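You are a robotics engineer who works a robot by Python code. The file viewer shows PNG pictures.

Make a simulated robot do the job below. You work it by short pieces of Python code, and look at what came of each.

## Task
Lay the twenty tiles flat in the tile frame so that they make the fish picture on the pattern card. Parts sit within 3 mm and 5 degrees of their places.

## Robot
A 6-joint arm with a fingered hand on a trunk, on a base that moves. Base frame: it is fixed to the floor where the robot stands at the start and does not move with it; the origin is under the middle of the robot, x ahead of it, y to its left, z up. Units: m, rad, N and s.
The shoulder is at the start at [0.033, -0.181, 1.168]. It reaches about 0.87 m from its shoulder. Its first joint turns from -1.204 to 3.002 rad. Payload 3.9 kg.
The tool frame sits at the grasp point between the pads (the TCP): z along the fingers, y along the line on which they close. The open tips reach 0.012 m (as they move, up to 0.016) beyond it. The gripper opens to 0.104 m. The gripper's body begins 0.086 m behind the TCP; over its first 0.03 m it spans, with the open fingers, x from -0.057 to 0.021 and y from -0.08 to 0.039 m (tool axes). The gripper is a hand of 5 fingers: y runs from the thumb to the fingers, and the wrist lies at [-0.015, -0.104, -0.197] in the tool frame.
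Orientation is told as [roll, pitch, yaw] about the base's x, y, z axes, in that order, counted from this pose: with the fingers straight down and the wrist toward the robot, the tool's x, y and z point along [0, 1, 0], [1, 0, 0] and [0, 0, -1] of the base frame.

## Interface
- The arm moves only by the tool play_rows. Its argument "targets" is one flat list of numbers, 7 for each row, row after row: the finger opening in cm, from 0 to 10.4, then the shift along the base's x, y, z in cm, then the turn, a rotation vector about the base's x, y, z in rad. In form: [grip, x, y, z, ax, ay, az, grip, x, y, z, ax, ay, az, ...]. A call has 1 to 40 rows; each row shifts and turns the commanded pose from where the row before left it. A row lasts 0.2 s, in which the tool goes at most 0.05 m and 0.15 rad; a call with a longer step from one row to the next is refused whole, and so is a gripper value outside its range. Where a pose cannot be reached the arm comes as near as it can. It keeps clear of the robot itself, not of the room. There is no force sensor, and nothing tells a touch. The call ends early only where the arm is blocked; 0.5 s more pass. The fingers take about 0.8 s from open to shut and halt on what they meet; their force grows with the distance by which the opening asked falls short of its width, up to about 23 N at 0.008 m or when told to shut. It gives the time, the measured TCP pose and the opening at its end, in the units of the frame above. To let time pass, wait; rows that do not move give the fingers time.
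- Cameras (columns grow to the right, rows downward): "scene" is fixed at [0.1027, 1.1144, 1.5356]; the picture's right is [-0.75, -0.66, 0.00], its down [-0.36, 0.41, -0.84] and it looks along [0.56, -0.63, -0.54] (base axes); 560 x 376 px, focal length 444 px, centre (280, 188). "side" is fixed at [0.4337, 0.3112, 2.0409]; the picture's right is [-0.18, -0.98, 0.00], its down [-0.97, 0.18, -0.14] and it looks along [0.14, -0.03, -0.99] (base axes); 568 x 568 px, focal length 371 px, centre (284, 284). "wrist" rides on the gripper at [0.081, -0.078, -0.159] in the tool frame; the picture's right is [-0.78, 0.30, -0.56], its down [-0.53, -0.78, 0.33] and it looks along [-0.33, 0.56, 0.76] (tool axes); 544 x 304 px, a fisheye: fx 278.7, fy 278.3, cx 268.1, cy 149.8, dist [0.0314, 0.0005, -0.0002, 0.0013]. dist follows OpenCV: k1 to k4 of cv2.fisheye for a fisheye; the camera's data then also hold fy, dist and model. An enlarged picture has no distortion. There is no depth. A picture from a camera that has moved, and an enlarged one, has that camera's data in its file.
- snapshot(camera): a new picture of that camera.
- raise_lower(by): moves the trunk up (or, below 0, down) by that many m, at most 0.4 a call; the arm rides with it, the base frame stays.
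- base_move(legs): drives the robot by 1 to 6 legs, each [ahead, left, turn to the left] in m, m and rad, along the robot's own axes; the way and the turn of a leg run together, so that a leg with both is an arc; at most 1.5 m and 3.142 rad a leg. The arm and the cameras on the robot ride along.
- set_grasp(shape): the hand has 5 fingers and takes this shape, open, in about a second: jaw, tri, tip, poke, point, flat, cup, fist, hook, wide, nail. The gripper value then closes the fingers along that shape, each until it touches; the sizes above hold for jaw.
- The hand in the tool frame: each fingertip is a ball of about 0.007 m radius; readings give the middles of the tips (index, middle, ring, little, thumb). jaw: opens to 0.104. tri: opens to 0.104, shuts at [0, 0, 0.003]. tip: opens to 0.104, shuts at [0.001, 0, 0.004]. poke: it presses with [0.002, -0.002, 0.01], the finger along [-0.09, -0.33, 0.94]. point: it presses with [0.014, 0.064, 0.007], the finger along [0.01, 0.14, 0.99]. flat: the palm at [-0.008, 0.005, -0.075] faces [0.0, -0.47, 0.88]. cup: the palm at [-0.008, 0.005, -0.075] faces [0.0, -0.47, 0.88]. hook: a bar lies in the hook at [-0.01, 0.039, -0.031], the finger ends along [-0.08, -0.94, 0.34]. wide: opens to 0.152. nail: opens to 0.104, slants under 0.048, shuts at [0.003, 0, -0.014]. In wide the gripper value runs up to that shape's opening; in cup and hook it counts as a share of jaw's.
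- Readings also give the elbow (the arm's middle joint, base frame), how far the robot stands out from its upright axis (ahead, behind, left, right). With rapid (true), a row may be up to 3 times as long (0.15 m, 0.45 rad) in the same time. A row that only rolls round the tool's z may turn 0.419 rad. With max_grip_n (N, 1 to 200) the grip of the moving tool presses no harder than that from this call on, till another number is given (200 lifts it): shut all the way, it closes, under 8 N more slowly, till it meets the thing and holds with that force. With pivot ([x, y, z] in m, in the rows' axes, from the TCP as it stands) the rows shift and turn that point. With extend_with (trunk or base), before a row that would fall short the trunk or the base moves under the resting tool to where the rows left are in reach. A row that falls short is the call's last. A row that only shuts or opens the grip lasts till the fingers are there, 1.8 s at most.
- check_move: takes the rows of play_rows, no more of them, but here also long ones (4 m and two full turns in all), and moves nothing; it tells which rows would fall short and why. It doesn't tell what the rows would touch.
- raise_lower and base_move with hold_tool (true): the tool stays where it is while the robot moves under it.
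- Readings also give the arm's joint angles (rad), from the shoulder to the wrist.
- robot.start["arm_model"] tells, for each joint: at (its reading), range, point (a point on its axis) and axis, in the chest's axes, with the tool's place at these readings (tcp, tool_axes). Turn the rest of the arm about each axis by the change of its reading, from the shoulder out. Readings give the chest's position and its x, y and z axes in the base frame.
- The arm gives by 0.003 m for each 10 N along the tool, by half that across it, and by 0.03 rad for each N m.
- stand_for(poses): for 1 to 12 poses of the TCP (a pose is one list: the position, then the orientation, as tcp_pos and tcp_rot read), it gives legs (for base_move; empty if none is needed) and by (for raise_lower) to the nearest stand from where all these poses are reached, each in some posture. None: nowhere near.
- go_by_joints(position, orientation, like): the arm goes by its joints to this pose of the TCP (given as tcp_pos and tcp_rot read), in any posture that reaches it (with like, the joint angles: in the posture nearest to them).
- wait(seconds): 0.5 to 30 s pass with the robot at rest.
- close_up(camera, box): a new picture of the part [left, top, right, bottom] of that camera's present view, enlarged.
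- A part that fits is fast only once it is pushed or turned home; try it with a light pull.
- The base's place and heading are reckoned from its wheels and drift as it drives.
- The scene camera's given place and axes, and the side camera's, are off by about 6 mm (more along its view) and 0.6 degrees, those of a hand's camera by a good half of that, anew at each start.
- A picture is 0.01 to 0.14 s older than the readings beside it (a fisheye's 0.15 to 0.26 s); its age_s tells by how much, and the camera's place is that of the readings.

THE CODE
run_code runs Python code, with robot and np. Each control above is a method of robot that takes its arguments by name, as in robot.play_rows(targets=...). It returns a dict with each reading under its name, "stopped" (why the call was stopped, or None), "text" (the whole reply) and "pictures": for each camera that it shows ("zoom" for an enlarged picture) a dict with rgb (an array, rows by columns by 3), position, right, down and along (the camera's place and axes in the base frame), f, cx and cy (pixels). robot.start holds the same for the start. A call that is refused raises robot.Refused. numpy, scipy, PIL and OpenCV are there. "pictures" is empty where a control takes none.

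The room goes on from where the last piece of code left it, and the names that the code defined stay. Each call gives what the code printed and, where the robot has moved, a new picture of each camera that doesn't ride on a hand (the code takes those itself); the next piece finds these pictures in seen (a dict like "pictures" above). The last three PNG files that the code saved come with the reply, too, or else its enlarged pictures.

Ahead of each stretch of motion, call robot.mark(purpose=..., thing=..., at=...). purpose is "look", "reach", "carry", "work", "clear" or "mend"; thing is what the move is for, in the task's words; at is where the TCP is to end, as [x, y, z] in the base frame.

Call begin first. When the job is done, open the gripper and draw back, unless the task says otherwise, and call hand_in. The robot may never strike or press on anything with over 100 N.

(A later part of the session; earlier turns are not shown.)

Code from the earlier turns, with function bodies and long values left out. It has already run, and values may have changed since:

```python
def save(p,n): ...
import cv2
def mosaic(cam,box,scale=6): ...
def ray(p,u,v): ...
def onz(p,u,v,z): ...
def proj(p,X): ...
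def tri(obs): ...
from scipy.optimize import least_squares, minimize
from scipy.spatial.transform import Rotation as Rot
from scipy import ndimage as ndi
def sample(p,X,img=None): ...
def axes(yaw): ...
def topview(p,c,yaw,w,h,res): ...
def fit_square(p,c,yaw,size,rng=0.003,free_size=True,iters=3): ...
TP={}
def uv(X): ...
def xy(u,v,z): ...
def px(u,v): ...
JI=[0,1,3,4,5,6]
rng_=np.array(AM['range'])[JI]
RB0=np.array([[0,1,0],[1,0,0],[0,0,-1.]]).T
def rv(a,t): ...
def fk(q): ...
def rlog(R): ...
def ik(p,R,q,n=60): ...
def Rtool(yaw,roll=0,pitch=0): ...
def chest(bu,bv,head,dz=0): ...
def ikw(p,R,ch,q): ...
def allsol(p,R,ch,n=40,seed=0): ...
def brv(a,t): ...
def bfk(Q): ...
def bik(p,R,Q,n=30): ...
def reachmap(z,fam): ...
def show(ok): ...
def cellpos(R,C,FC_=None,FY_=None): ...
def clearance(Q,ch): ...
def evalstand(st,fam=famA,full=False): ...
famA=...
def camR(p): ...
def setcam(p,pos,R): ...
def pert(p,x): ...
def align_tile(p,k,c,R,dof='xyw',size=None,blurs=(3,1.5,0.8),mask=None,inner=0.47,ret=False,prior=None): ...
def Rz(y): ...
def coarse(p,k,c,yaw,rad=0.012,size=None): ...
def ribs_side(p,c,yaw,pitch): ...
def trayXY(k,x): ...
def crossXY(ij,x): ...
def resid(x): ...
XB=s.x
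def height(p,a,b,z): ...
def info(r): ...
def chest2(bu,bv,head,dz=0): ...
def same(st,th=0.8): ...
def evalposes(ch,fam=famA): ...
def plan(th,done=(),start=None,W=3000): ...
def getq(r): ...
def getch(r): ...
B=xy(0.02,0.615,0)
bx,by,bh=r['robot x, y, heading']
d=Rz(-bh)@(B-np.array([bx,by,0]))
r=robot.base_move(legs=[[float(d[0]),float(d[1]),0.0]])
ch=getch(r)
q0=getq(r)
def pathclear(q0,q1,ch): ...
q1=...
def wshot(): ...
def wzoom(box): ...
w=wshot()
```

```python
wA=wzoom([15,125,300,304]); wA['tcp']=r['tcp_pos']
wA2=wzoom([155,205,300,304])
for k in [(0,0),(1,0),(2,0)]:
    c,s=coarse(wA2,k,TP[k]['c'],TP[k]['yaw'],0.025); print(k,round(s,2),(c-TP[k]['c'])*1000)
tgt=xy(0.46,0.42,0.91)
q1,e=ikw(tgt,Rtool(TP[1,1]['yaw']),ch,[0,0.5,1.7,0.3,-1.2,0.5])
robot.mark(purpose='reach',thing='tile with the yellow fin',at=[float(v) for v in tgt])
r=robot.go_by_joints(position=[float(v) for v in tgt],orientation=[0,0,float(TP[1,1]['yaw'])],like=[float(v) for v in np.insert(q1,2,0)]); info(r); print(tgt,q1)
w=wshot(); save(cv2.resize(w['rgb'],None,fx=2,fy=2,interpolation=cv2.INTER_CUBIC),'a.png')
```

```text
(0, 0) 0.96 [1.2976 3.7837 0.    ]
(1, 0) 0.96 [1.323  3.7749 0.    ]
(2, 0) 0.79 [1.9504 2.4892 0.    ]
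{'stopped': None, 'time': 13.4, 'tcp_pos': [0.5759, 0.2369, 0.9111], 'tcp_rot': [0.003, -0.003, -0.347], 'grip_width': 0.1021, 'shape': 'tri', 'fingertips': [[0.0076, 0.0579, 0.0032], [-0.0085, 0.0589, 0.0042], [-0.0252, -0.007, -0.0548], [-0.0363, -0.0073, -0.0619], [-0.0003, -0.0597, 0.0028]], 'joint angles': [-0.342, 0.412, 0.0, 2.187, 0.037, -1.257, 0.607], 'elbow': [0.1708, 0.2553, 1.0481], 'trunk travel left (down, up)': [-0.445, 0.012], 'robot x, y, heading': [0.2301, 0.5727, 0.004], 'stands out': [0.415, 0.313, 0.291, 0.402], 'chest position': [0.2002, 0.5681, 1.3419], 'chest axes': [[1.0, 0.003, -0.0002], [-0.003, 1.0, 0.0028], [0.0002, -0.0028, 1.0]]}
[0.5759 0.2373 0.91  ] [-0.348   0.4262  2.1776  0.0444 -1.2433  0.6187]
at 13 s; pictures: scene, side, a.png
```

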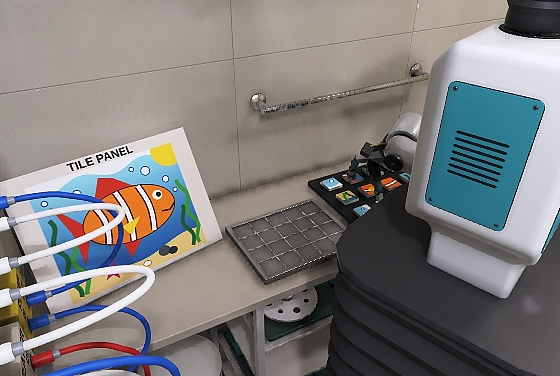

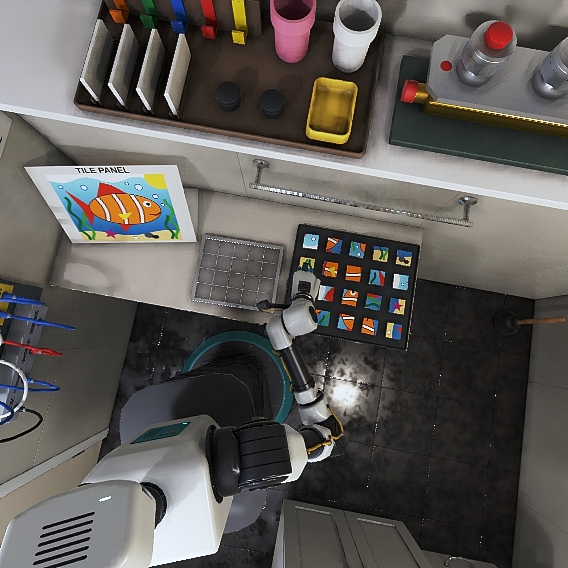

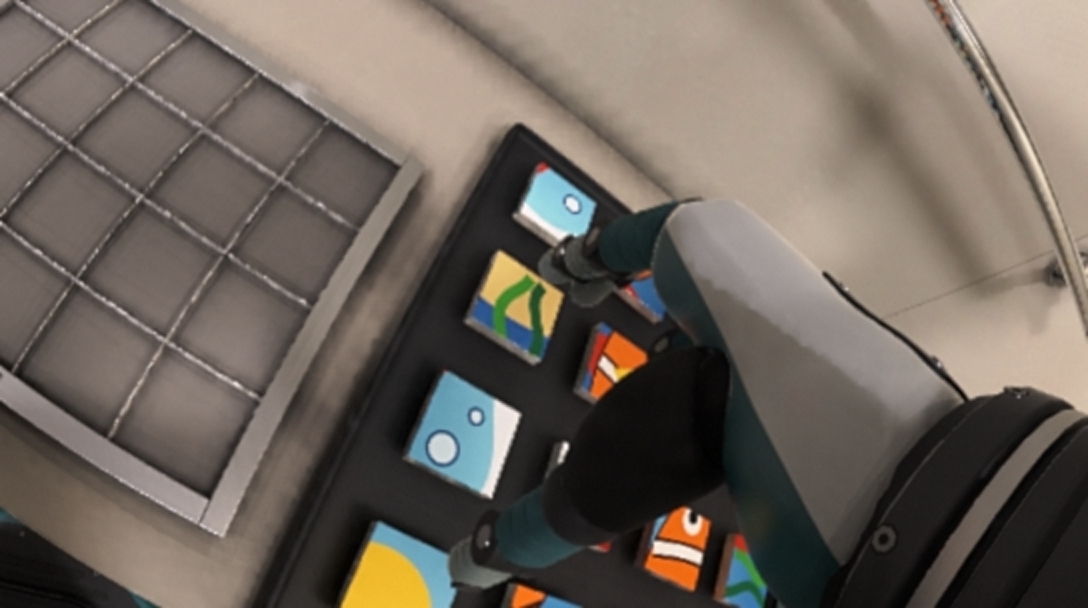

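```python
def wlook(w,X,rad):
    X=np.asarray(X,float)
    pts=proj(w,X+rad*np.array([[np.cos(a),np.sin(a),0] for a in np.linspace(0,6.28,12)]))
    lo=np.maximum(pts.min(0),0); hi=np.minimum(pts.max(0),[544,304])
    if (hi-lo).min()<15: return None
    return wzoom([lo[0],lo[1],hi[0],hi[1]])
wB=w; wB['r']=r
zB={k:wlook(w,TP[k]['c'],0.04) for k in [(0,0),(1,0),(2,0),(3,0),(1,1),(2,2)]}
zBf=[wzoom([60,40,210,190]),wzoom([20,130,160,270]),wzoom([0,0,130,130])]
save(cv2.resize(zBf[0]['rgb'],None,fx=2,fy=2,interpolation=cv2.INTER_CUBIC),'a.png');save(cv2.resize(zBf[1]['rgb'],None,fx=2,fy=2,interpolation=cv2.INTER_CUBIC),'b.png')
save(np.hstack([zB[1,0]['rgb'],zB[2,0]['rgb']]),'c.png')
for k,z in zB.items():
    c,s=coarse(z,k,TP[k]['c'],TP[k]['yaw'],0.008); a=align_tile(z,k,c,Rz(TP[k]['yaw']))
    print(k,round(s,2),(a['c']-TP[k]['c'])*1000,np.degrees(rlog(a['R'])[2]-TP[k]['yaw']),a['err'],a['inl'],a['vis'])
```

```text
(0, 0) 0.45 [3.2066 4.2315 0.    ] 0.07622601616296082 2.9413628184841305 0.9254320987654321 1.0
(1, 0) 0.95 [3.0884 4.0667 0.    ] 0.1965457175814548 4.201587500156004 0.9979012345679013 1.0
(2, 0) 0.85 [2.8942 3.8949 0.    ] 0.10279679809626491 2.0934966871197735 0.9991358024691358 1.0
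(3, 0) 0.63 [2.7366 4.2498 0.    ] 0.9767493174993426 1.738074623567162 0.9662310777590891 0.9541975308641976
(1, 1) 0.25 [3.0716 3.6964 0.    ] -0.38412379957092346 41.076917394289566 0.3028395061728395 1.0
(2, 2) 0.82 [3.0642 3.095  0.    ] 0.16606404416438245 5.03323848992561 0.8311111111111111 1.0
at 13 s; pictures: a.png, b.png, c.png
```

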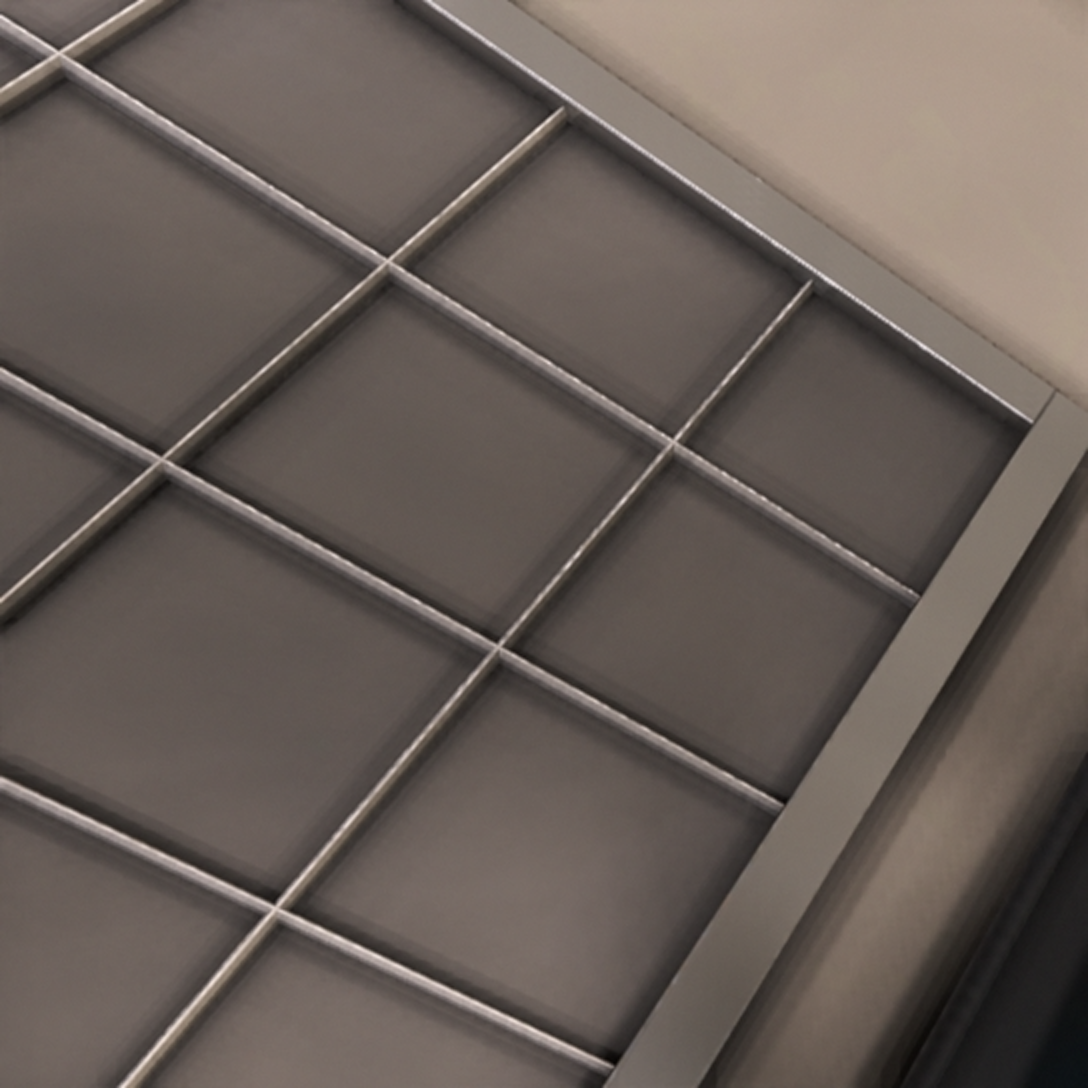

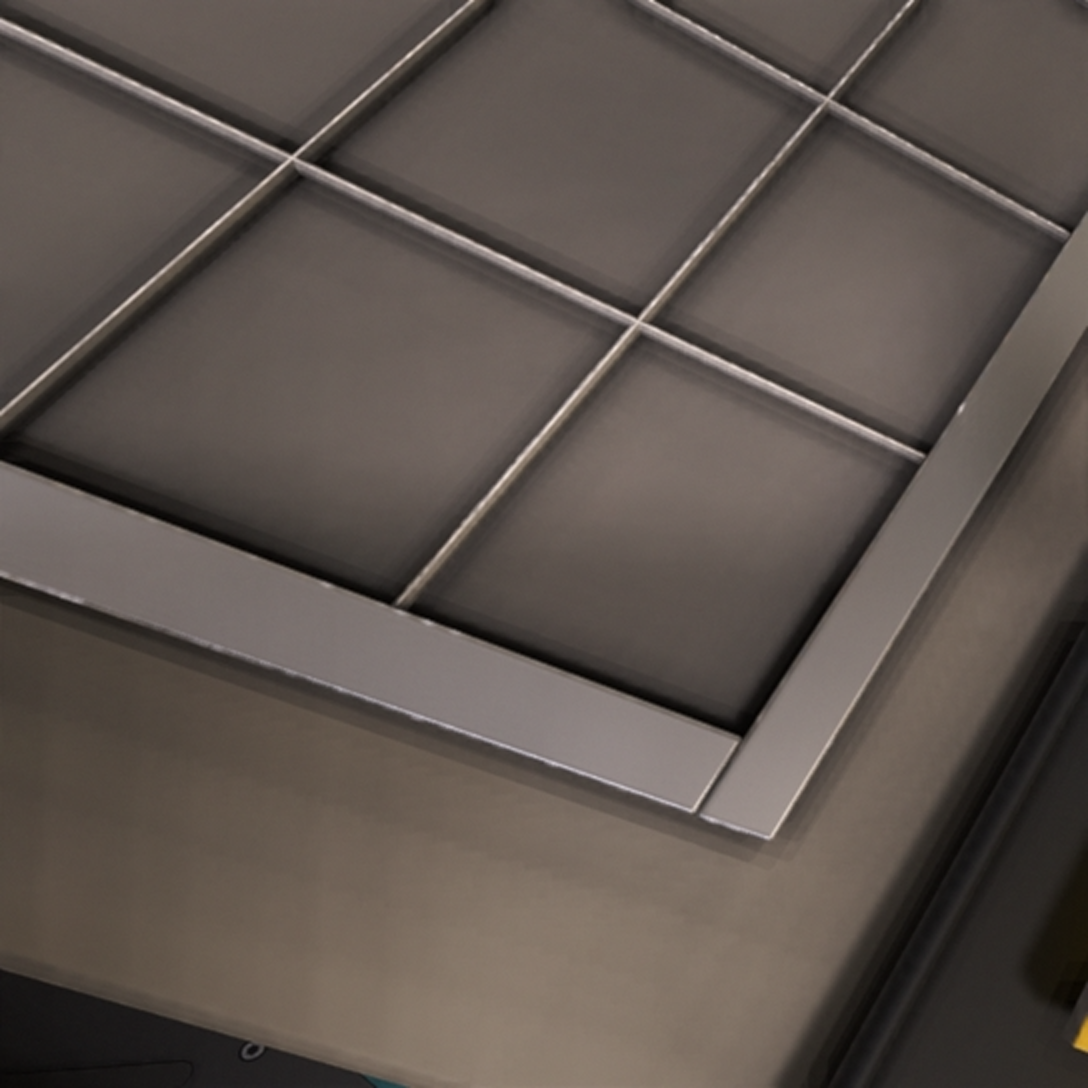

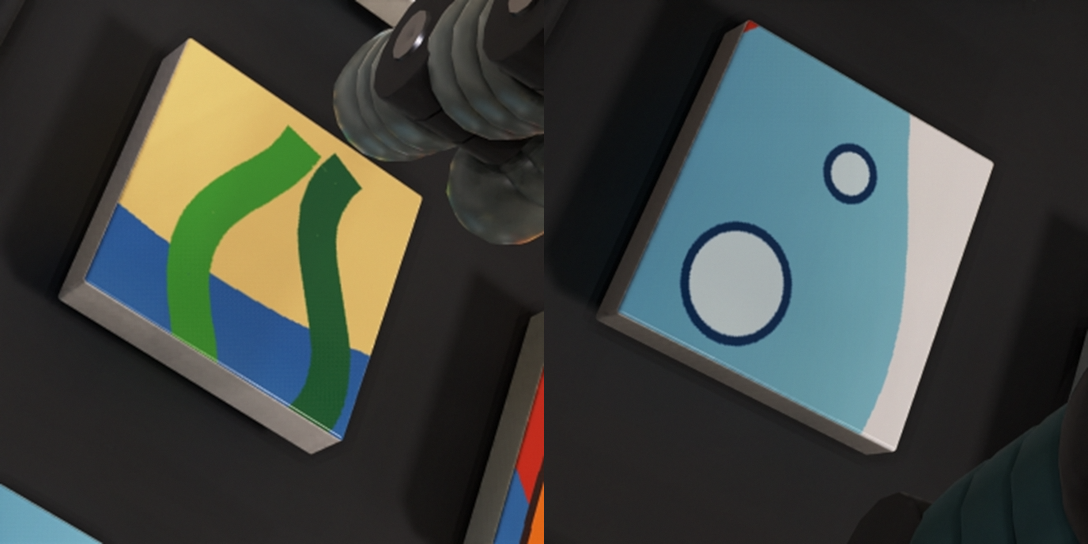

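```python
from scipy.spatial.transform import Slerp
def meas(r): return np.array(r['tcp_pos']),Rot.from_euler('xyz',r['tcp_rot']).as_matrix()@RB0
CMD=dict(p=tgt.copy(),R=Rtool(TP[1,1]['yaw']),g=10.4)
LAST=r
def mkrows(wps,vmax=0.045,wmax=0.14,ease=True,blend=0.5):
    # wps: list of (p,R,g); smooth path through them from the commanded pose
    P=[CMD['p']]+[np.asarray(w[0],float) for w in wps]; Rs=[CMD['R']]+[w[1] for w in wps]; G=[CMD['g']]+[w[2] for w in wps]
    vs=[(w[3] if len(w)>3 else vmax) for w in wps]
    L=[max(np.linalg.norm(P[i+1]-P[i])/vs[i],np.linalg.norm(rlog(Rs[i+1]@Rs[i].T))/wmax,1e-3) for i in range(len(wps))]
    T=np.r_[0,np.cumsum(L)]; tot=T[-1]
    a=min(1.5,tot) if ease else 0   # rows to speed up and to slow down
    n=max(1,int(np.ceil(tot+a-1e-6)))
    tt=np.linspace(0,n,40*n+1)
    vel=np.minimum(1,np.minimum(tt,n-tt)/max(a,1e-6)); s=np.r_[0,np.cumsum((vel[1:]+vel[:-1])/2)]; s=s/s[-1]*tot
    ss=np.clip(s[::40],0,tot); sl=Slerp(T,Rot.from_matrix(np.array(Rs)))
    P=np.array(P); out=[]
    for x in ss[1:]:
        b=min(blend,x,tot-x); xs_=np.linspace(x-b,x+b,9)
        p=np.array([np.interp(xs_,T,P[:,j]).mean() for j in range(3)])
        out.append((p,sl(x).as_matrix(),float(np.interp(x,T,G))))
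    return out
def torows(poses):
    p,R=CMD['p'],CMD['R'];rows=[]
    for pp,RR,g in poses:
        rows+=[round(float(g),3)]+[round(float(v),4) for v in (pp-p)*100]+[round(float(v),6) for v in rlog(RR@R.T)]; p,R=pp,RR
    return rows
def simulate(poses,q=None,ch=None):
    q=getq(LAST) if q is None else q; ch=getch(LAST) if ch is None else ch; Q=[];E=[]
    for p,R,g in poses:
        q,e=ikw(p,R,ch,q);Q.append(q);E.append(e)
    Q=np.array(Q); d,sv=clearance(Q,ch)
    return dict(err=max(E),lim=np.minimum(Q-rng_[:,0],rng_[:,1]-Q).min(),clear=d.min(),sv=sv.min(),dq=np.abs(np.diff(Q,axis=0)).max() if len(Q)>1 else 0,Q=Q)
def sstr(s): return ' '.join('%s %.3f'%(k,v) for k,v in s.items() if k!='Q')
def play(poses,check=True,**kw):
    global LAST
    assert len(poses)<=40
    rows=torows(poses)
    if check:
        s=simulate(poses)
        if s['err']>1e-3 or s['clear']<0.003: raise Exception('model: '+sstr(s))
    r=robot.play_rows(targets=rows,**kw); LAST=r
    CMD.update(p=poses[-1][0].copy(),R=poses[-1][1].copy(),g=poses[-1][2])
    p,R=meas(r)
    print('t',r['time'],'err mm',np.round((p-CMD['p'])*1000,1),'mrad',np.round(rlog(R@CMD['R'].T)*1000,0),'grip',r['grip_width'],'stopped',r['stopped'])
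    if r['stopped']: print(r['text']); raise Exception('stopped')
    return r
OFF=np.array([0.003,0.004,0])
k=(1,1)
hov=TP[k]['c']+OFF+[0,0,0.04]
poses=mkrows([(hov,Rtool(TP[k]['yaw']),6.2)])
print(len(poses),sstr(simulate(poses))); print(robot.check_move(targets=torows(poses))['text'])
robot.mark(purpose='reach',thing='tile with the yellow fin',at=[float(v) for v in hov-[0,0,0.032]])
r=play(poses); info(r)
w=wshot(); save(cv2.resize(w['rgb'],None,fx=2,fy=2,interpolation=cv2.INTER_CUBIC),'a.png')
```

```text
5 err 0.000 lim 0.373 clear 0.138 sv 0.081 dq 0.125
every row is in reach
fingertips at the last pose, as now bent (base frame): [[0.686, 0.102, 0.861], [0.681, 0.086, 0.86], [0.613, 0.094, 0.919], [0.609, 0.084, 0.926], [0.572, 0.135, 0.862]]
t 14.9 err mm [1.2 0.6 0.4] mrad [ 2. -2.  3.] grip 0.067 stopped None
{'stopped': None, 'time': 14.9, 'tcp_pos': [0.6298, 0.1153, 0.8646], 'tcp_rot': [0.003, -0.001, -0.347], 'grip_width': 0.067, 'shape': 'tri', 'fingertips': [[0.0072, 0.0398, 0.0045], [-0.0088, 0.038, 0.0049], [-0.0252, -0.007, -0.0548], [-0.037, -0.0082, -0.0617], [-0.0004, -0.0407, 0.003]], 'joint angles': [-0.216, 0.696, 0.0, 1.759, 0.333, -0.935, 0.597], 'elbow': [0.2133, 0.1782, 1.0868], "joints allow a turn about the tool's z of": [2.269, -2.618], 'trunk travel left (down, up)': [-0.445, 0.012], 'robot x, y, heading': [0.2301, 0.5727, 0.004], 'stands out': [0.462, 0.313, 0.291, 0.525], 'chest position': [0.201, 0.5671, 1.3416], 'chest axes': [[1.0, 0.003, -0.0005], [-0.003, 1.0, 0.0035], [0.0005, -0.0035, 1.0]]}
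at 15 s; pictures: scene, side, a.png
```

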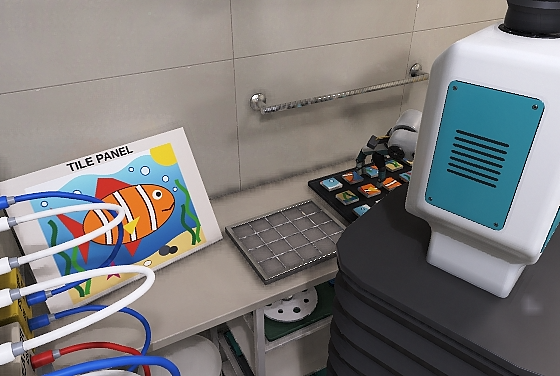

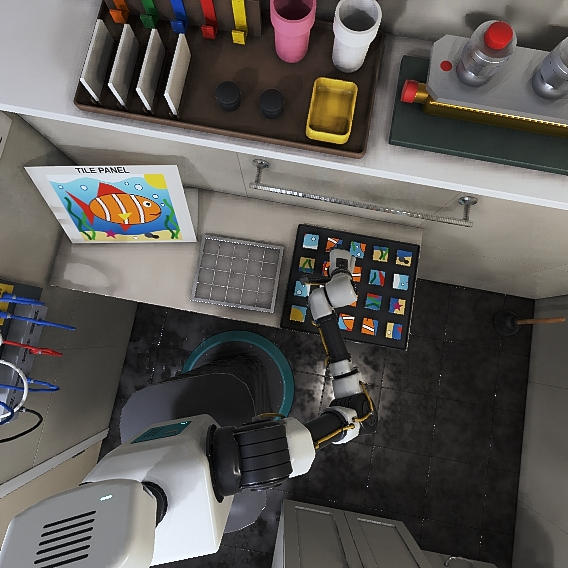

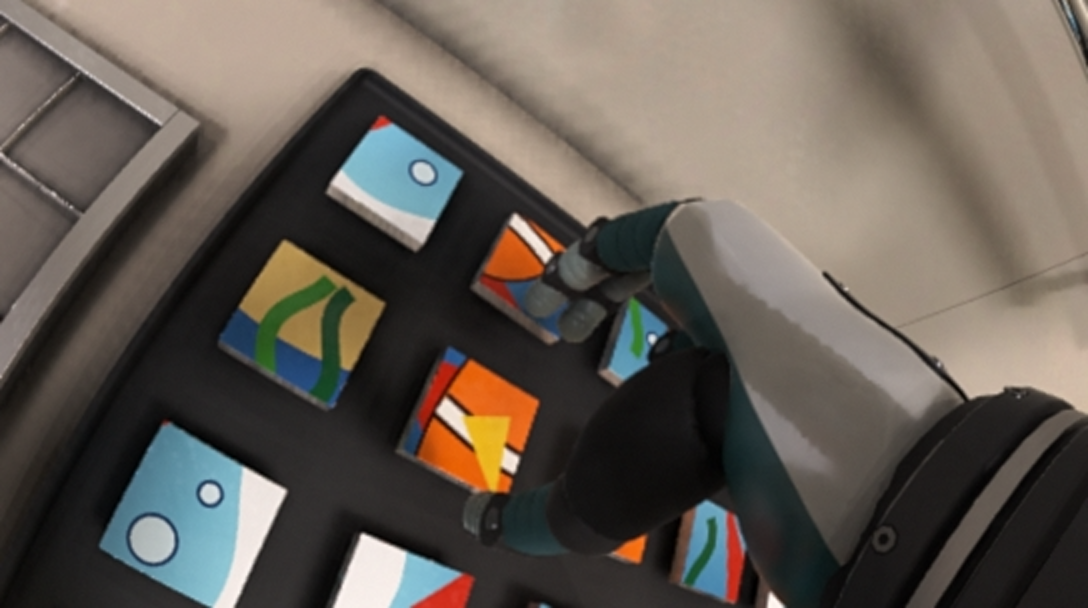

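```python
TS=0.0478
HE=np.zeros(6)  # hand camera correction, in the camera's own axes
def fixcam(p,he=None):
    he=HE if he is None else he
    R=camR(p); return setcam(p,p['position']+R@he[:3],R@Rot.from_rotvec(he[3:]).as_matrix())
def camray(p,X): 
    d=camR(p).T@(np.asarray(X)-p['position']); return d/np.linalg.norm(d)
WM=dict(tray=np.r_[XB[18:21]+OFF,XB[21:24]],frame=np.r_[XB[24:27]+OFF,XB[27:29]])
def tilepose(k): return trayXY(k,WM['tray']),WM['tray'][3]+TP[k]['dyaw']
def cellpose(RC):
    x=WM['frame']; f,l=axes(x[3]); return x[:3]+f*(1.5-RC[0])*x[4]+l*(2-RC[1])*x[4],x[3]
RIBW=0.0005
def rib_obs(p,fr=None,rad=0.003,hide=None,dbg=None):
    # p: corrected camera. far top edges of the ribs
    x=WM['frame'] if fr is None else fr; f,l=axes(x[3]); P_=x[4]; c=x[:3]; out=[]
    g=p['rgb'].astype(np.float32).mean(2); H,W=g.shape
    segs=[(0,(2-i)*P_,(2-C+o)*P_,[(i-1,C),(i,C)]) for i in range(1,4) for C in range(5) for o in(-.25,0,.25)]+[(1,(2.5-j)*P_,(1.5-R+o)*P_,[(R,j-1),(R,j)]) for j in range(1,5) for R in range(4) for o in(-.25,0,.25)]
    for ax,off,al,cells in segs:
        n,t=(f,l) if ax==0 else (l,f)
        X0=c+n*off+t*al
        if hide is not None and hide(X0,cells): continue
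        sg=np.sign((X0-p['position'])@n)
        ds=np.arange(-rad-0.001,rad+0.001,0.00005); ts=np.linspace(-.005,.005,21)
        X=X0+sg*(RIBW+ds)[None,:,None]*n+ts[:,None,None]*t
        u=proj(p,X[[0,0,-1,-1],[0,-1,0,-1]])
        if (u<3).any() or (u[:,0]>W-3).any() or (u[:,1]>H-3).any(): continue
        I=sample(p,X,g); pr=ndi.gaussian_filter1d(I.mean(0),3); gr=-np.gradient(pr)
        # the rib's bright top: brightest point, then the steepest fall beyond it
        jb=20+pr[20:-20].argmax(); j=jb+gr[jb:jb+24].argmax()
        if j>len(pr)-8: continue
        con=(pr[jb]-pr[j:j+20].min())/pr[jb]
        if con<0.3 or j-jb>18: continue
        dj=0.5*(gr[j-1]-gr[j+1])/(gr[j-1]-2*gr[j]+gr[j+1]-1e-9); d=ds[j]+np.clip(dj,-1,1)*0.00005
        out.append(dict(ax=ax,idx=off/P_,sg=sg,ray=camray(p,X0+sg*(RIBW+d)*n),d=d*sg,al=al/P_))
    return out
def tile_obs(p,k,c=None,yaw=None,search=0.006,minin=0.6):
    if c is None: c,yaw=tilepose(k)
    c2,s=coarse(p,k,c,yaw,search) if search else (c,1)
    a=align_tile(p,k,c2 if s>0.5 else c,Rz(yaw))
    if a is None or a['inl']*a['vis']<minin: return None
    return dict(k=k,ray=camray(p,a['c']),c=a['c'],yaw=rlog(a['R'])[2],q=a['inl']*a['vis'])
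VIEWS=[]
def addview(raw,zt,zf,stand=0,rad=0.003):
    v=dict(pos=raw['position'],R=camR(raw),tiles=[],ribs=[],stand=stand)
    for k,z in zt.items():
        if z is None: continue
        o=tile_obs(fixcam(z),k)
        if o: v['tiles'].append(o)
    for z in zf: v['ribs']+=rib_obs(fixcam(z),rad=rad)
    VIEWS.append(v); print([(o['k'],np.round((o['c']-tilepose(o['k'])[0])[:2]*1000,1),round(o['q'],2)) for o in v['tiles']],len(v['ribs']),[round(np.median([o['d'] for o in v['ribs'] if o['ax']==a]or[0])*1000,2) for a in (0,1)])
    return v
wC=w
zC={k:wlook(w,tilepose(k)[0],0.04) for k in [(0,0),(1,0),(2,0),(0,1),(1,1),(2,1),(1,3)]}
zCf=[wzoom([0,10,105,150])]
fC=wzoom([215,100,335,290])
addview(wA,{k:wA2 for k in [(0,0),(1,0),(2,0)]},[wA],rad=0.005)
addview(wB,zB,zBf); addview(wC,zC,zCf)
pic=cv2.resize(fC['rgb'],None,fx=2,fy=2,interpolation=cv2.INTER_CUBIC)
r=robot.check_move(targets=[6.2,0,0,0,0,0,0]); print(r['text'])
p,R=meas(LAST)
for ft in np.array(LAST['fingertips'])[[0,1,4]]:
    X=p+R@ft; u=proj(fC,X)*2; rr=0.007/((X-fC['position'])@fC['along'])*fC['f']*2
    cv2.circle(pic,(int(u[0]),int(u[1])),int(rr),(0,255,0),1)
save(pic,'a.png')
```

```text
[((0, 0), array([-1.5, -0.5]), np.float64(1.0)), ((1, 0), array([-1.4, -0.7]), np.float64(1.0)), ((2, 0), array([-1.4, -0.9]), np.float64(1.0))] 11 [np.float64(-1.4), np.float64(0.0)]
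[((0, 0), array([0.2, 0.1]), np.float64(0.93)), ((1, 0), array([0.1, 0. ]), np.float64(1.0)), ((2, 0), array([-0.1, -0.1]), np.float64(1.0)), ((3, 0), array([0. , 0.1]), np.float64(0.92)), ((2, 2), array([ 0.1, -0.8]), np.float64(0.89))] 113 [np.float64(-0.59), np.float64(0.09)]
[((0, 0), array([-0.4, -1. ]), np.float64(1.0)), ((1, 0), array([-0.6, -0.7]), np.float64(0.98)), ((2, 0), array([-1.1, -0.6]), np.float64(1.0)), ((0, 1), array([-0.3, -1.3]), np.float64(0.7)), ((1, 1), array([-0.7, -1. ]), np.float64(0.92)), ((2, 1), array([-1.1, -0.9]), np.float64(0.83)), ((1, 3), array([-0.6, -2.5]), np.float64(0.95))] 6 [np.float64(-0.53), np.float64(-0.99)]
every row is in reach
fingertips at the last pose, as now bent (base frame): [[0.669, 0.109, 0.86], [0.661, 0.093, 0.86], [0.613, 0.094, 0.919], [0.608, 0.083, 0.926], [0.591, 0.128, 0.861]]
at 15 s; pictures: scene, side, a.png
```

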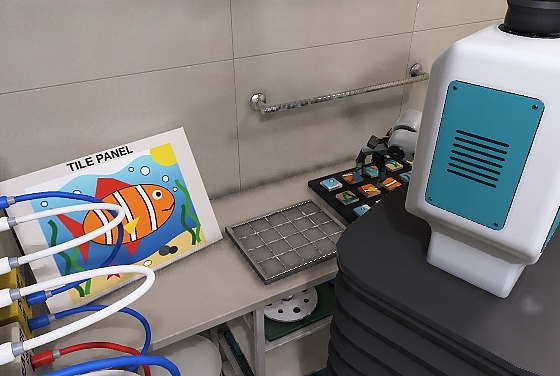

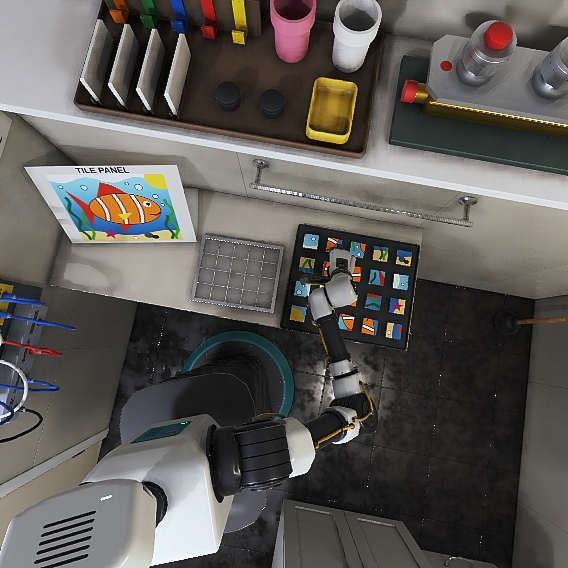

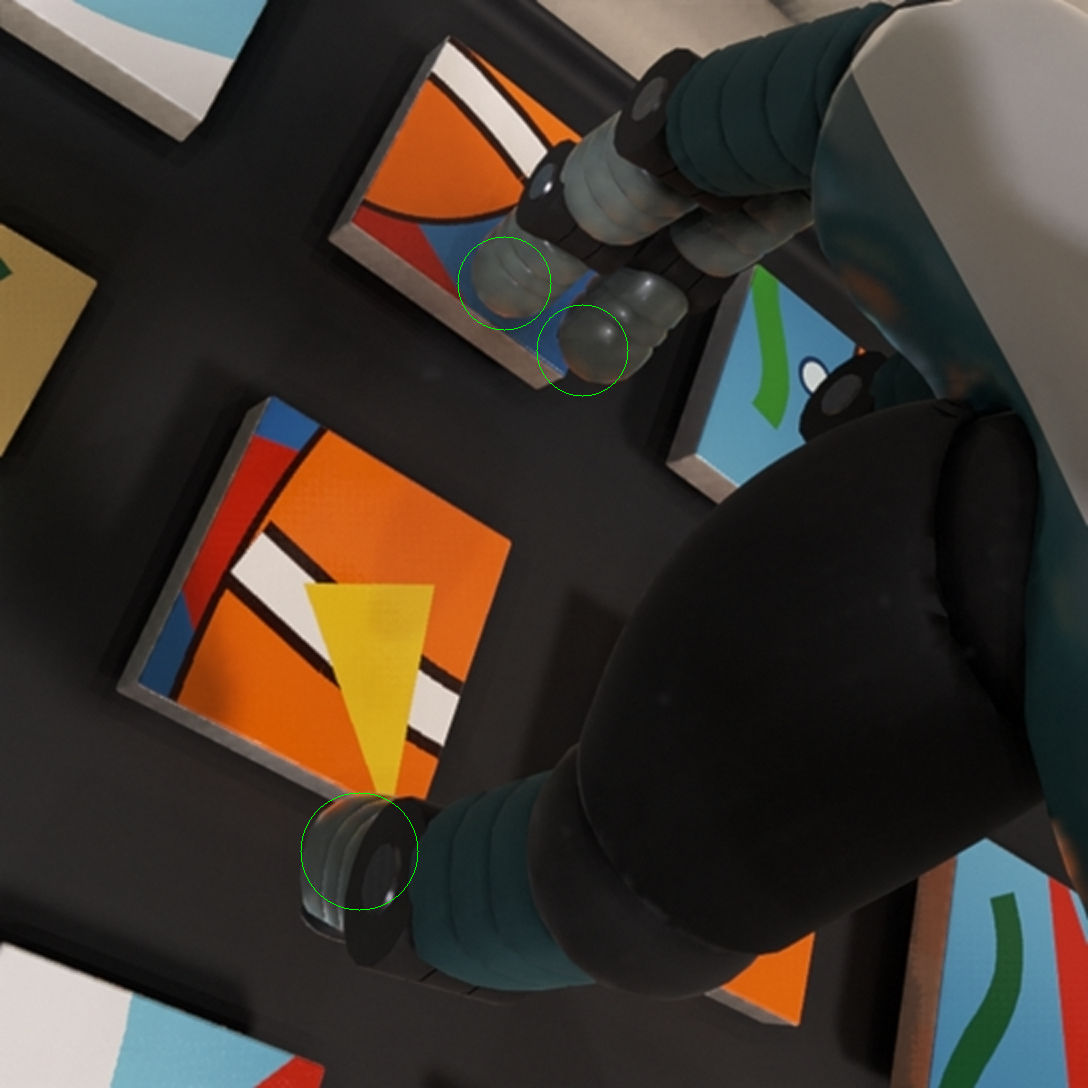

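```python
from scipy.sparse import lil_matrix
PRI=dict(tray=XB[18:24].copy(),frame=XB[24:29].copy())
def viewres(v,he,vn,tray,fr,stx=None):
    R=Rot.from_rotvec(vn[3:]).as_matrix()@v['R']
    pos=v['pos']+vn[:3]+np.cross(vn[3:],v['R']@np.array([0,0,-0.05]))+R@he[:3]; R=R@Rot.from_rotvec(he[3:]).as_matrix()
    if stx is not None:
        Rs=Rz(stx[2]); cc=np.array([0.6,0.25,0]); pos=Rs@(pos-cc)+cc+np.array([stx[0],stx[1],0]); R=Rs@R
    out=[]
    for o in v['tiles']:
        X=trayXY(o['k'],tray); d=R@o['ray']; P=pos+d*(X[2]-pos[2])/d[2]; dist=np.linalg.norm(X-pos)
        out.append((P-X)[:2]*abs(d[2])/(0.0001*max(1,dist/0.25))*o['q']**2)
    if v['ribs']:
        if 'ra' not in v: v['ra']=np.array([[o['ax'],o['idx'],o['sg'],*o['ray']] for o in v['ribs']])
        a=v['ra']; d=a[:,3:]@R.T; P=pos+d*((fr[2]-pos[2])/d[:,2])[:,None]; f,l=axes(fr[3])
        e=np.where(a[:,0]==0,(P-fr[:3])@f,(P-fr[:3])@l)-a[:,1]*fr[4]-a[:,2]*RIBW
        out.append(e*np.abs(d[:,2])/(0.0002*np.maximum(1,np.linalg.norm(P-pos,axis=1)/0.25)))
    return np.concatenate(out) if out else np.zeros(0)
def BA(views,sp=0.0004,sr=0.0015,verbose=True):
    global HE
    nv=len(views)
    def res(x):
        he,tray,fr=x[:6],x[6:12],x[12:17]
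        r=[he[:3]/.0025,he[3:]/.004,[(fr[4]-0.051)/0.0002,(tray[4]/fr[4]-PRI['tray'][4]/PRI['frame'][4])/0.002,(tray[5]/fr[4]-PRI['tray'][5]/PRI['frame'][4])/0.002,
           (tray[3]-fr[3]-PRI['tray'][3]+PRI['frame'][3])/0.001,(tray[2]-fr[2]-PRI['tray'][2]+PRI['frame'][2])/0.002],
           (Rz(-fr[3])@(tray[:3]-fr[:3])/fr[4]-Rz(-PRI['frame'][3])@(PRI['tray'][:3]-PRI['frame'][:3])/PRI['frame'][4])[:2]*0.051/0.0007]
        for i,v in enumerate(views):
            vn=x[17+6*i:23+6*i]; r+=[vn[:3]/sp,vn[3:]/sr,viewres(v,he,vn,tray,fr)]
        return np.concatenate(r)
    x0=np.r_[HE,WM['tray'],WM['frame'],np.zeros(6*nv)]
    s=least_squares(res,x0,loss='soft_l1',x_scale=1e-3,max_nfev=30); x=s.x
    sig=np.sqrt(np.diag(np.linalg.inv(s.jac.T@s.jac)))
    HE=x[:6].copy(); WM['tray']=x[6:12].copy(); WM['frame']=x[12:17].copy()
    if verbose:
        print('HE',x[:6]*1000,'+-',sig[:6]*1000);print('tray',x[6:12],sig[6:12]*1000);print('frame',x[12:17],'pitch',x[16]*1000,sig[12:17]*1000)
        for i,v in enumerate(views):
            e=viewres(v,x[:6],x[17+6*i:23+6*i],x[6:12],x[12:17]); print('  view',i,np.round(x[17+6*i:23+6*i]*1000,1),'rms %.2f med %.2f'%(np.sqrt((e**2).mean()),np.median(np.abs(e))),len(e))
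BA(VIEWS)
# thickness of a tile from its near corner in the close picture
pz=fixcam(fC); c,y=tilepose((1,1)); print('thick',height(pz,(137.5/2,684/2),(116/2,690/2),c[2]))
pz=fixcam(zB[1,0]); print('thick',height(pz,(85,282),(59,297),c[2]),height(pz,(341,440),(311,454),c[2]))
pz=fixcam(zBf[0]); print('rib h',height(pz,(162/2,464/2),(158/2,481/2),WM['frame'][2]))
```

```text
HE [ 0.8394  0.8317  0.2922 -0.5634 -0.5955  3.594 ] +- [2.4201 2.3015 2.3871 2.1827 1.866  2.9269]
tray [ 0.5609  0.055   0.8251 -0.3605  0.0818  0.0788] [2.4637 2.4334 2.7177 3.6741 0.2395 0.2492]
frame [ 0.6694  0.4187  0.8173 -0.3354  0.0508] pitch 50.84271038607434 [2.3264 2.3959 2.7346 3.6169 0.1516]
  view 0 [ 0.1 -0.   0.1 -0.5 -1.  -0.4] rms 0.34 med 0.28 17
  view 1 [-0.2 -0.4  0.1  0.   0.2 -0.7] rms 0.26 med 0.08 123
  view 2 [ 0.1  0.5 -0.3  1.3  0.3  0.8] rms 0.54 med 0.20 20
thick 0.0082
thick 0.0078000000000000005 0.0083
rib h 0.0048000000000000004
at 15 s; pictures: none, as the robot has not moved
```

```python
s_=robot.snapshot(camera='wrist'); print({k:v for k,v in s_.items() if k!='pictures'})
GT=np.array([-0.0006,0,0.0039])   # middle between the tips, tool frame
LEV=Rot.from_rotvec([-0.027,0,0]).as_matrix()
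def gpose(c,yaw):
    R=Rtool(yaw)@LEV; return np.asarray(c)-R@GT,R
p_,R_=gpose([0,0,0],0)
print('tips level',[(p_+R_@np.array(f))[2].round(4) for f in np.array(LAST['fingertips'])[[0,1,4]]])
```

```text
{'stopped': None, 'text': 'taken', 'taken': ''}
tips level [np.float64(0.0005), np.float64(0.0), np.float64(-0.0002)]
at 15 s; pictures: none, as the robot has not moved
```

```python
k=(1,1); c,y=tilepose(k)
pg,Rg=gpose(c+[0,0,-0.0015],y)
poses=mkrows([(pg+[0,0,0.012],Rg,6.2,0.02),(pg,Rg,6.2,0.008)])
r=play(poses); print(r['fingertips'],r['tcp_pos'],r['tcp_rot'])
def tipsw(r):
    p,R=meas(r); return p+np.array(r['fingertips'])[[0,1,4]]@R.T
print(tipsw(r), c)
w=wshot(); z=wzoom([200,120,320,280]); save(cv2.resize(z['rgb'],None,fx=2,fy=2,interpolation=cv2.INTER_CUBIC),'a.png')
zs=robot.close_up(camera='scene',box=[325,150,325+560/6,150+376/6])['pictures']['zoom']; save(cv2.resize(zs['rgb'],None,fx=2,fy=2,interpolation=cv2.INTER_CUBIC),'b.png')
```

```text
t 16.3 err mm [ 1.1 -0.8  1.4] mrad [ 0.  1. -4.] grip 0.0624 stopped None
[[0.0079, 0.0381, 0.0042], [-0.0088, 0.038, 0.0049], [-0.0252, -0.007, -0.0548], [-0.0362, -0.0076, -0.0618], [0.0002, -0.0389, 0.0025]] [0.6282, 0.1141, 0.8289] [0.0, -0.026, -0.356]
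[[0.6668 0.1082 0.8257]
 [0.6609 0.0926 0.825 ]
 [0.5919 0.1278 0.8254]] [0.627  0.1143 0.8251]
at 16 s; pictures: scene, side, a.png, b.png
```

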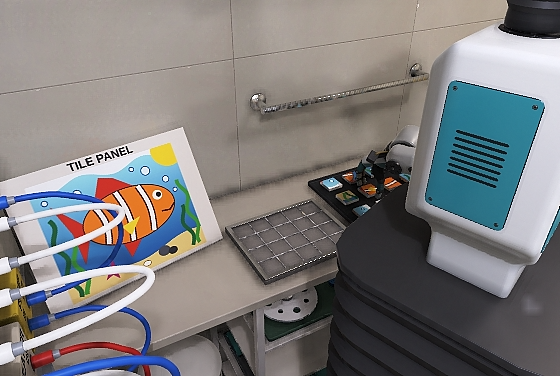

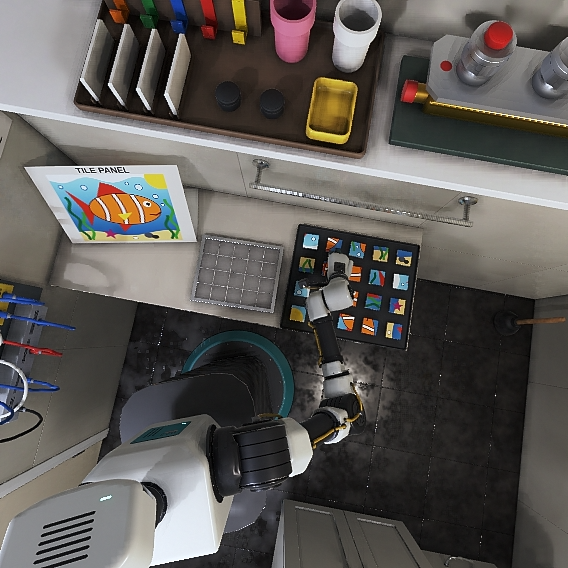

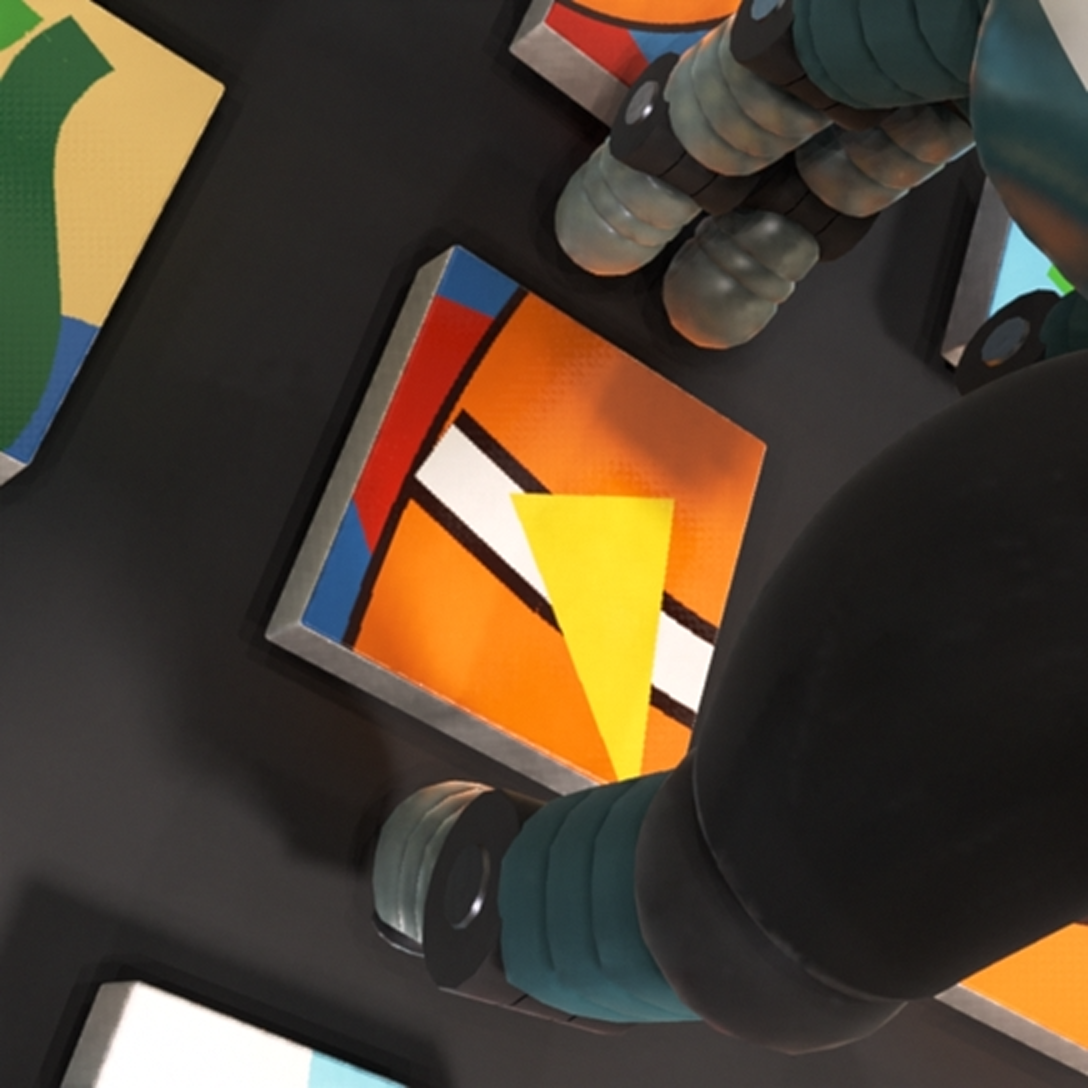

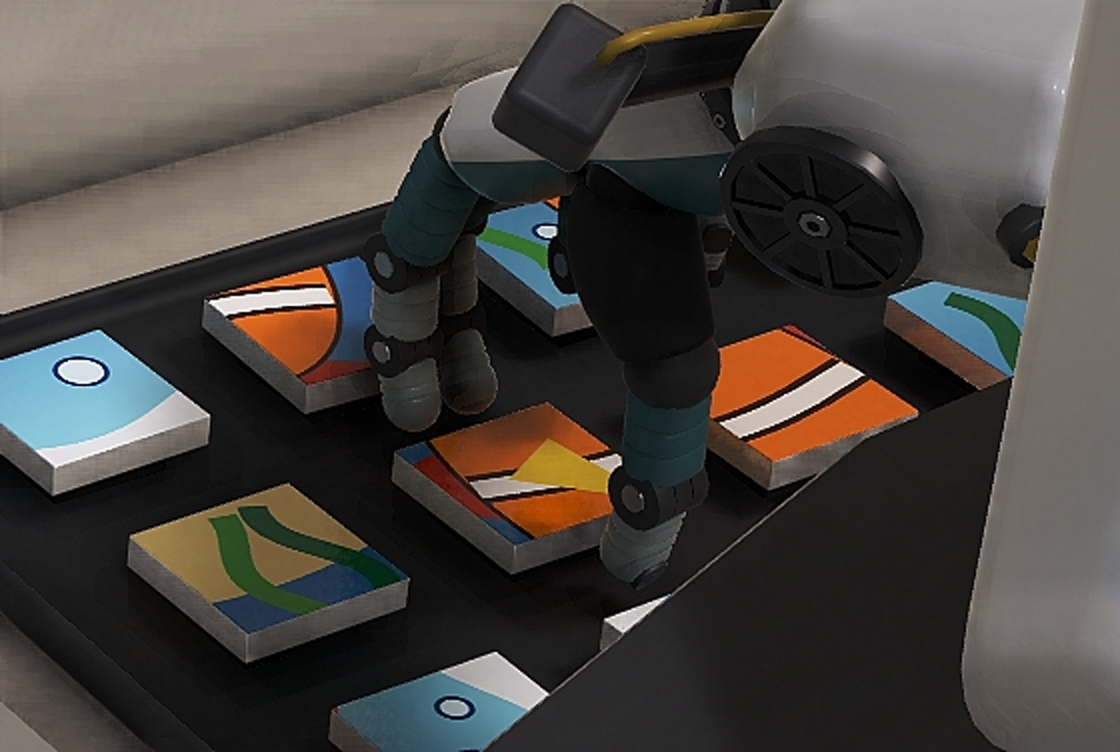

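```python
wD=w; zD={kk:wlook(w,tilepose(kk)[0],0.04) for kk in [(0,0),(1,0),(2,0),(1,1)]}
addview(wD,zD,[])
def register(p,ks,prior_p=0.004,prior_r=0.008,search=0.012):
    ob=[o for o in (tile_obs(p,kk,search=search) for kk in ks) if o]
    def res(x):
        q=pert(p,x); R=camR(q); out=[x[:3]/prior_p,x[3:]/prior_r]
        for o in ob:
            X=tilepose(o['k'])[0]; d=R@o['ray']; out.append((q['position']+d*(X[2]-q['position'][2])/d[2]-X)[:2]/0.0001)
        return np.concatenate(out)
    s=least_squares(res,np.zeros(6),loss='soft_l1',x_scale=1e-3); print(len(ob),s.x*1000,np.abs(s.fun[6:]).max())
    return s.x
BA(VIEWS)
ps=pert(zs,XB[6:12]); ps=pert(ps,register(ps,[(0,0),(1,0),(0,1),(1,1),(1,2)]))
pw=fixcam(z); pw=pert(pw,register(pw,[(1,1)],0.001,0.002))
c,y=tilepose((1,1))
for a,b in (((610,222),(410,402)),((718,293),(468,386))):
    X,e=tri([(pw,a[0]/2,a[1]/2),(ps,b[0]/2,b[1]/2)]); print(X,e,'over tile top mm',(X[2]-c[2])*1000,'radius',53/2/pw['f']*((X-pw['position'])@pw['along']))
print(tipsw(LAST))
```

```text
[((0, 0), array([-1.4, -0.7]), np.float64(0.9)), ((1, 0), array([-0.8, -1.2]), np.float64(0.99)), ((2, 0), array([-0.2, -1.4]), np.float64(0.98)), ((1, 1), array([-0.6, -0.9]), np.float64(0.71))] 0 [np.float64(0.0), np.float64(0.0)]
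HE [ 0.9582  1.0151  0.1324 -0.8293 -0.4601  4.4277] +- [2.4633 2.3778 2.3771 2.1149 1.81   2.8924]
tray [ 0.5605  0.0541  0.8244 -0.3612  0.082   0.079 ] [2.4612 2.3685 2.7102 3.5764 0.2143 0.219 ]
frame [ 0.6695  0.4185  0.8165 -0.3362  0.051 ] pitch 50.96099469721611 [2.4104 2.4226 2.7229 3.5197 0.1334]
  view 0 [ 0.1 -0.1  0.2 -1.  -1.1 -0.2] rms 0.39 med 0.33 17
  view 1 [-0.2 -0.6 -0.2 -0.1  0.7 -0.7] rms 0.24 med 0.09 123
  view 2 [ 0.1  0.  -0.6  0.9  0.6  0.9] rms 0.59 med 0.28 20
  view 3 [ 0.   0.8  0.6  0.7 -0.9 -0.3] rms 0.50 med 0.37 8
5 [ 2.1782  3.1719 -0.3484  0.1152 -0.6627 -1.3876] 0.6923603495587183
1 [ 0.3305  0.4243 -0.1608  0.3219 -0.1718  0.2081] 0.0390906090763643
[0.6654 0.107  0.8253] [np.float64(0.0006832707489996204), np.float64(0.0006832707489995427)] over tile top mm 0.9072662083177141 radius 0.006454881599085554
[0.6592 0.0905 0.8251] [np.float64(0.00020468683116921143), np.float64(0.0002046868311692594)] over tile top mm 0.6841565783139991 radius 0.006637254750051287
[[0.6668 0.1082 0.8257]
 [0.6609 0.0926 0.825 ]
 [0.5919 0.1278 0.8254]]
at 16 s; pictures: 108_zoom.png, 109_zoom.png, 110_zoom.png
```

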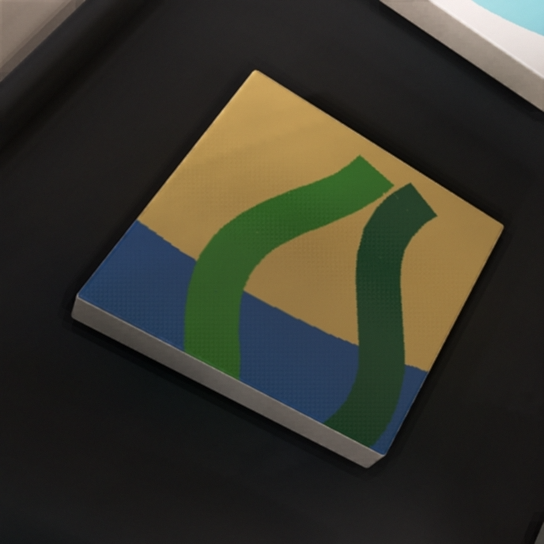

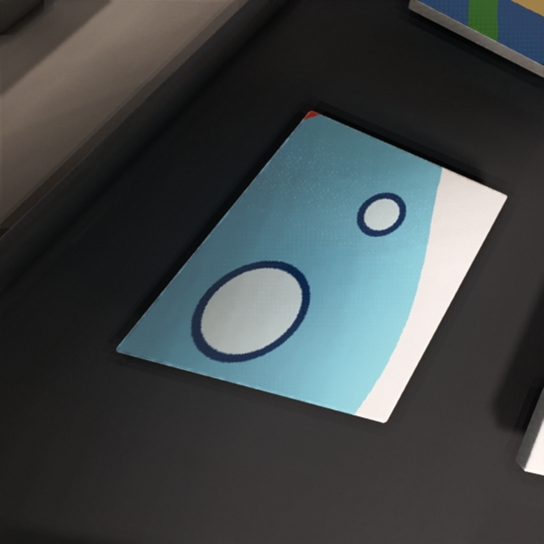

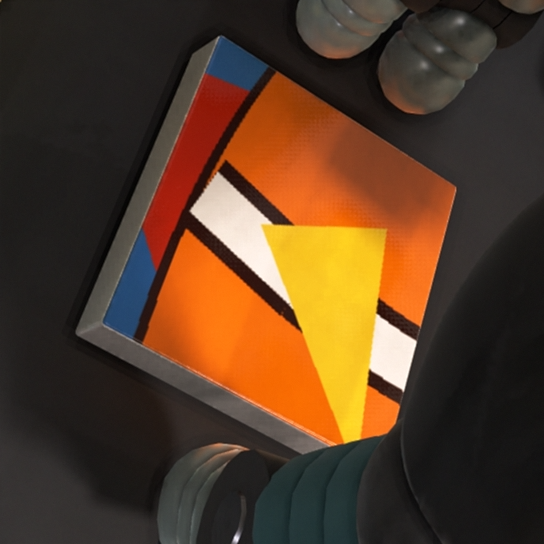

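```python
r=play([(CMD['p']+[0,0,-0.002],CMD['R'],6.2)]); print(r['fingertips'],r['tcp_pos'],r['tcp_rot']); print(tipsw(r))
r=play([(CMD['p'],CMD['R'],0.0)],max_grip_n=5); print(r['fingertips'],r['tcp_pos'],r['tcp_rot']); print(tipsw(r))
w=wshot(); z=wzoom([200,120,320,280]); save(cv2.resize(z['rgb'],None,fx=2,fy=2,interpolation=cv2.INTER_CUBIC),'a.png')
zs=robot.close_up(camera='scene',box=[325,150,325+560/6,150+376/6])['pictures']['zoom']; save(cv2.resize(zs['rgb'],None,fx=2,fy=2,interpolation=cv2.INTER_CUBIC),'b.png')
o=tile_obs(fixcam(z),(1,1)); print((o['c']-c)*1000,np.degrees(o['yaw']-y))
```

```text
t 16.8 err mm [-0.1 -0.1 -0.3] mrad [ 0.  1. -4.] grip 0.0624 stopped None
[[0.0079, 0.0381, 0.0042], [-0.0088, 0.038, 0.0049], [-0.0252, -0.007, -0.0548], [-0.0362, -0.0076, -0.0618], [0.0002, -0.0389, 0.0025]] [0.627, 0.1148, 0.8252] [0.0, -0.026, -0.356]
[[0.6656 0.1089 0.822 ]
 [0.6597 0.0933 0.8213]
 [0.5907 0.1285 0.8217]]
t 18.2 err mm [ 0.  -0.1 -0.4] mrad [ 0.  1. -4.] grip 0.0442 stopped None
[[0.0087, 0.028, 0.0045], [-0.0089, 0.0281, 0.0045], [-0.0249, -0.0076, -0.0572], [-0.0366, -0.0078, -0.0635], [-0.0005, -0.0316, 0.0033]] [0.6271, 0.1148, 0.8251] [0.0, -0.026, -0.356]
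[[0.6565 0.1132 0.8213]
 [0.6504 0.0966 0.8213]
 [0.5974 0.1253 0.821 ]]
[-2.2279  0.8508  0.    ] -0.4747831623224864
at 18 s; pictures: scene, side, a.png, b.png
```

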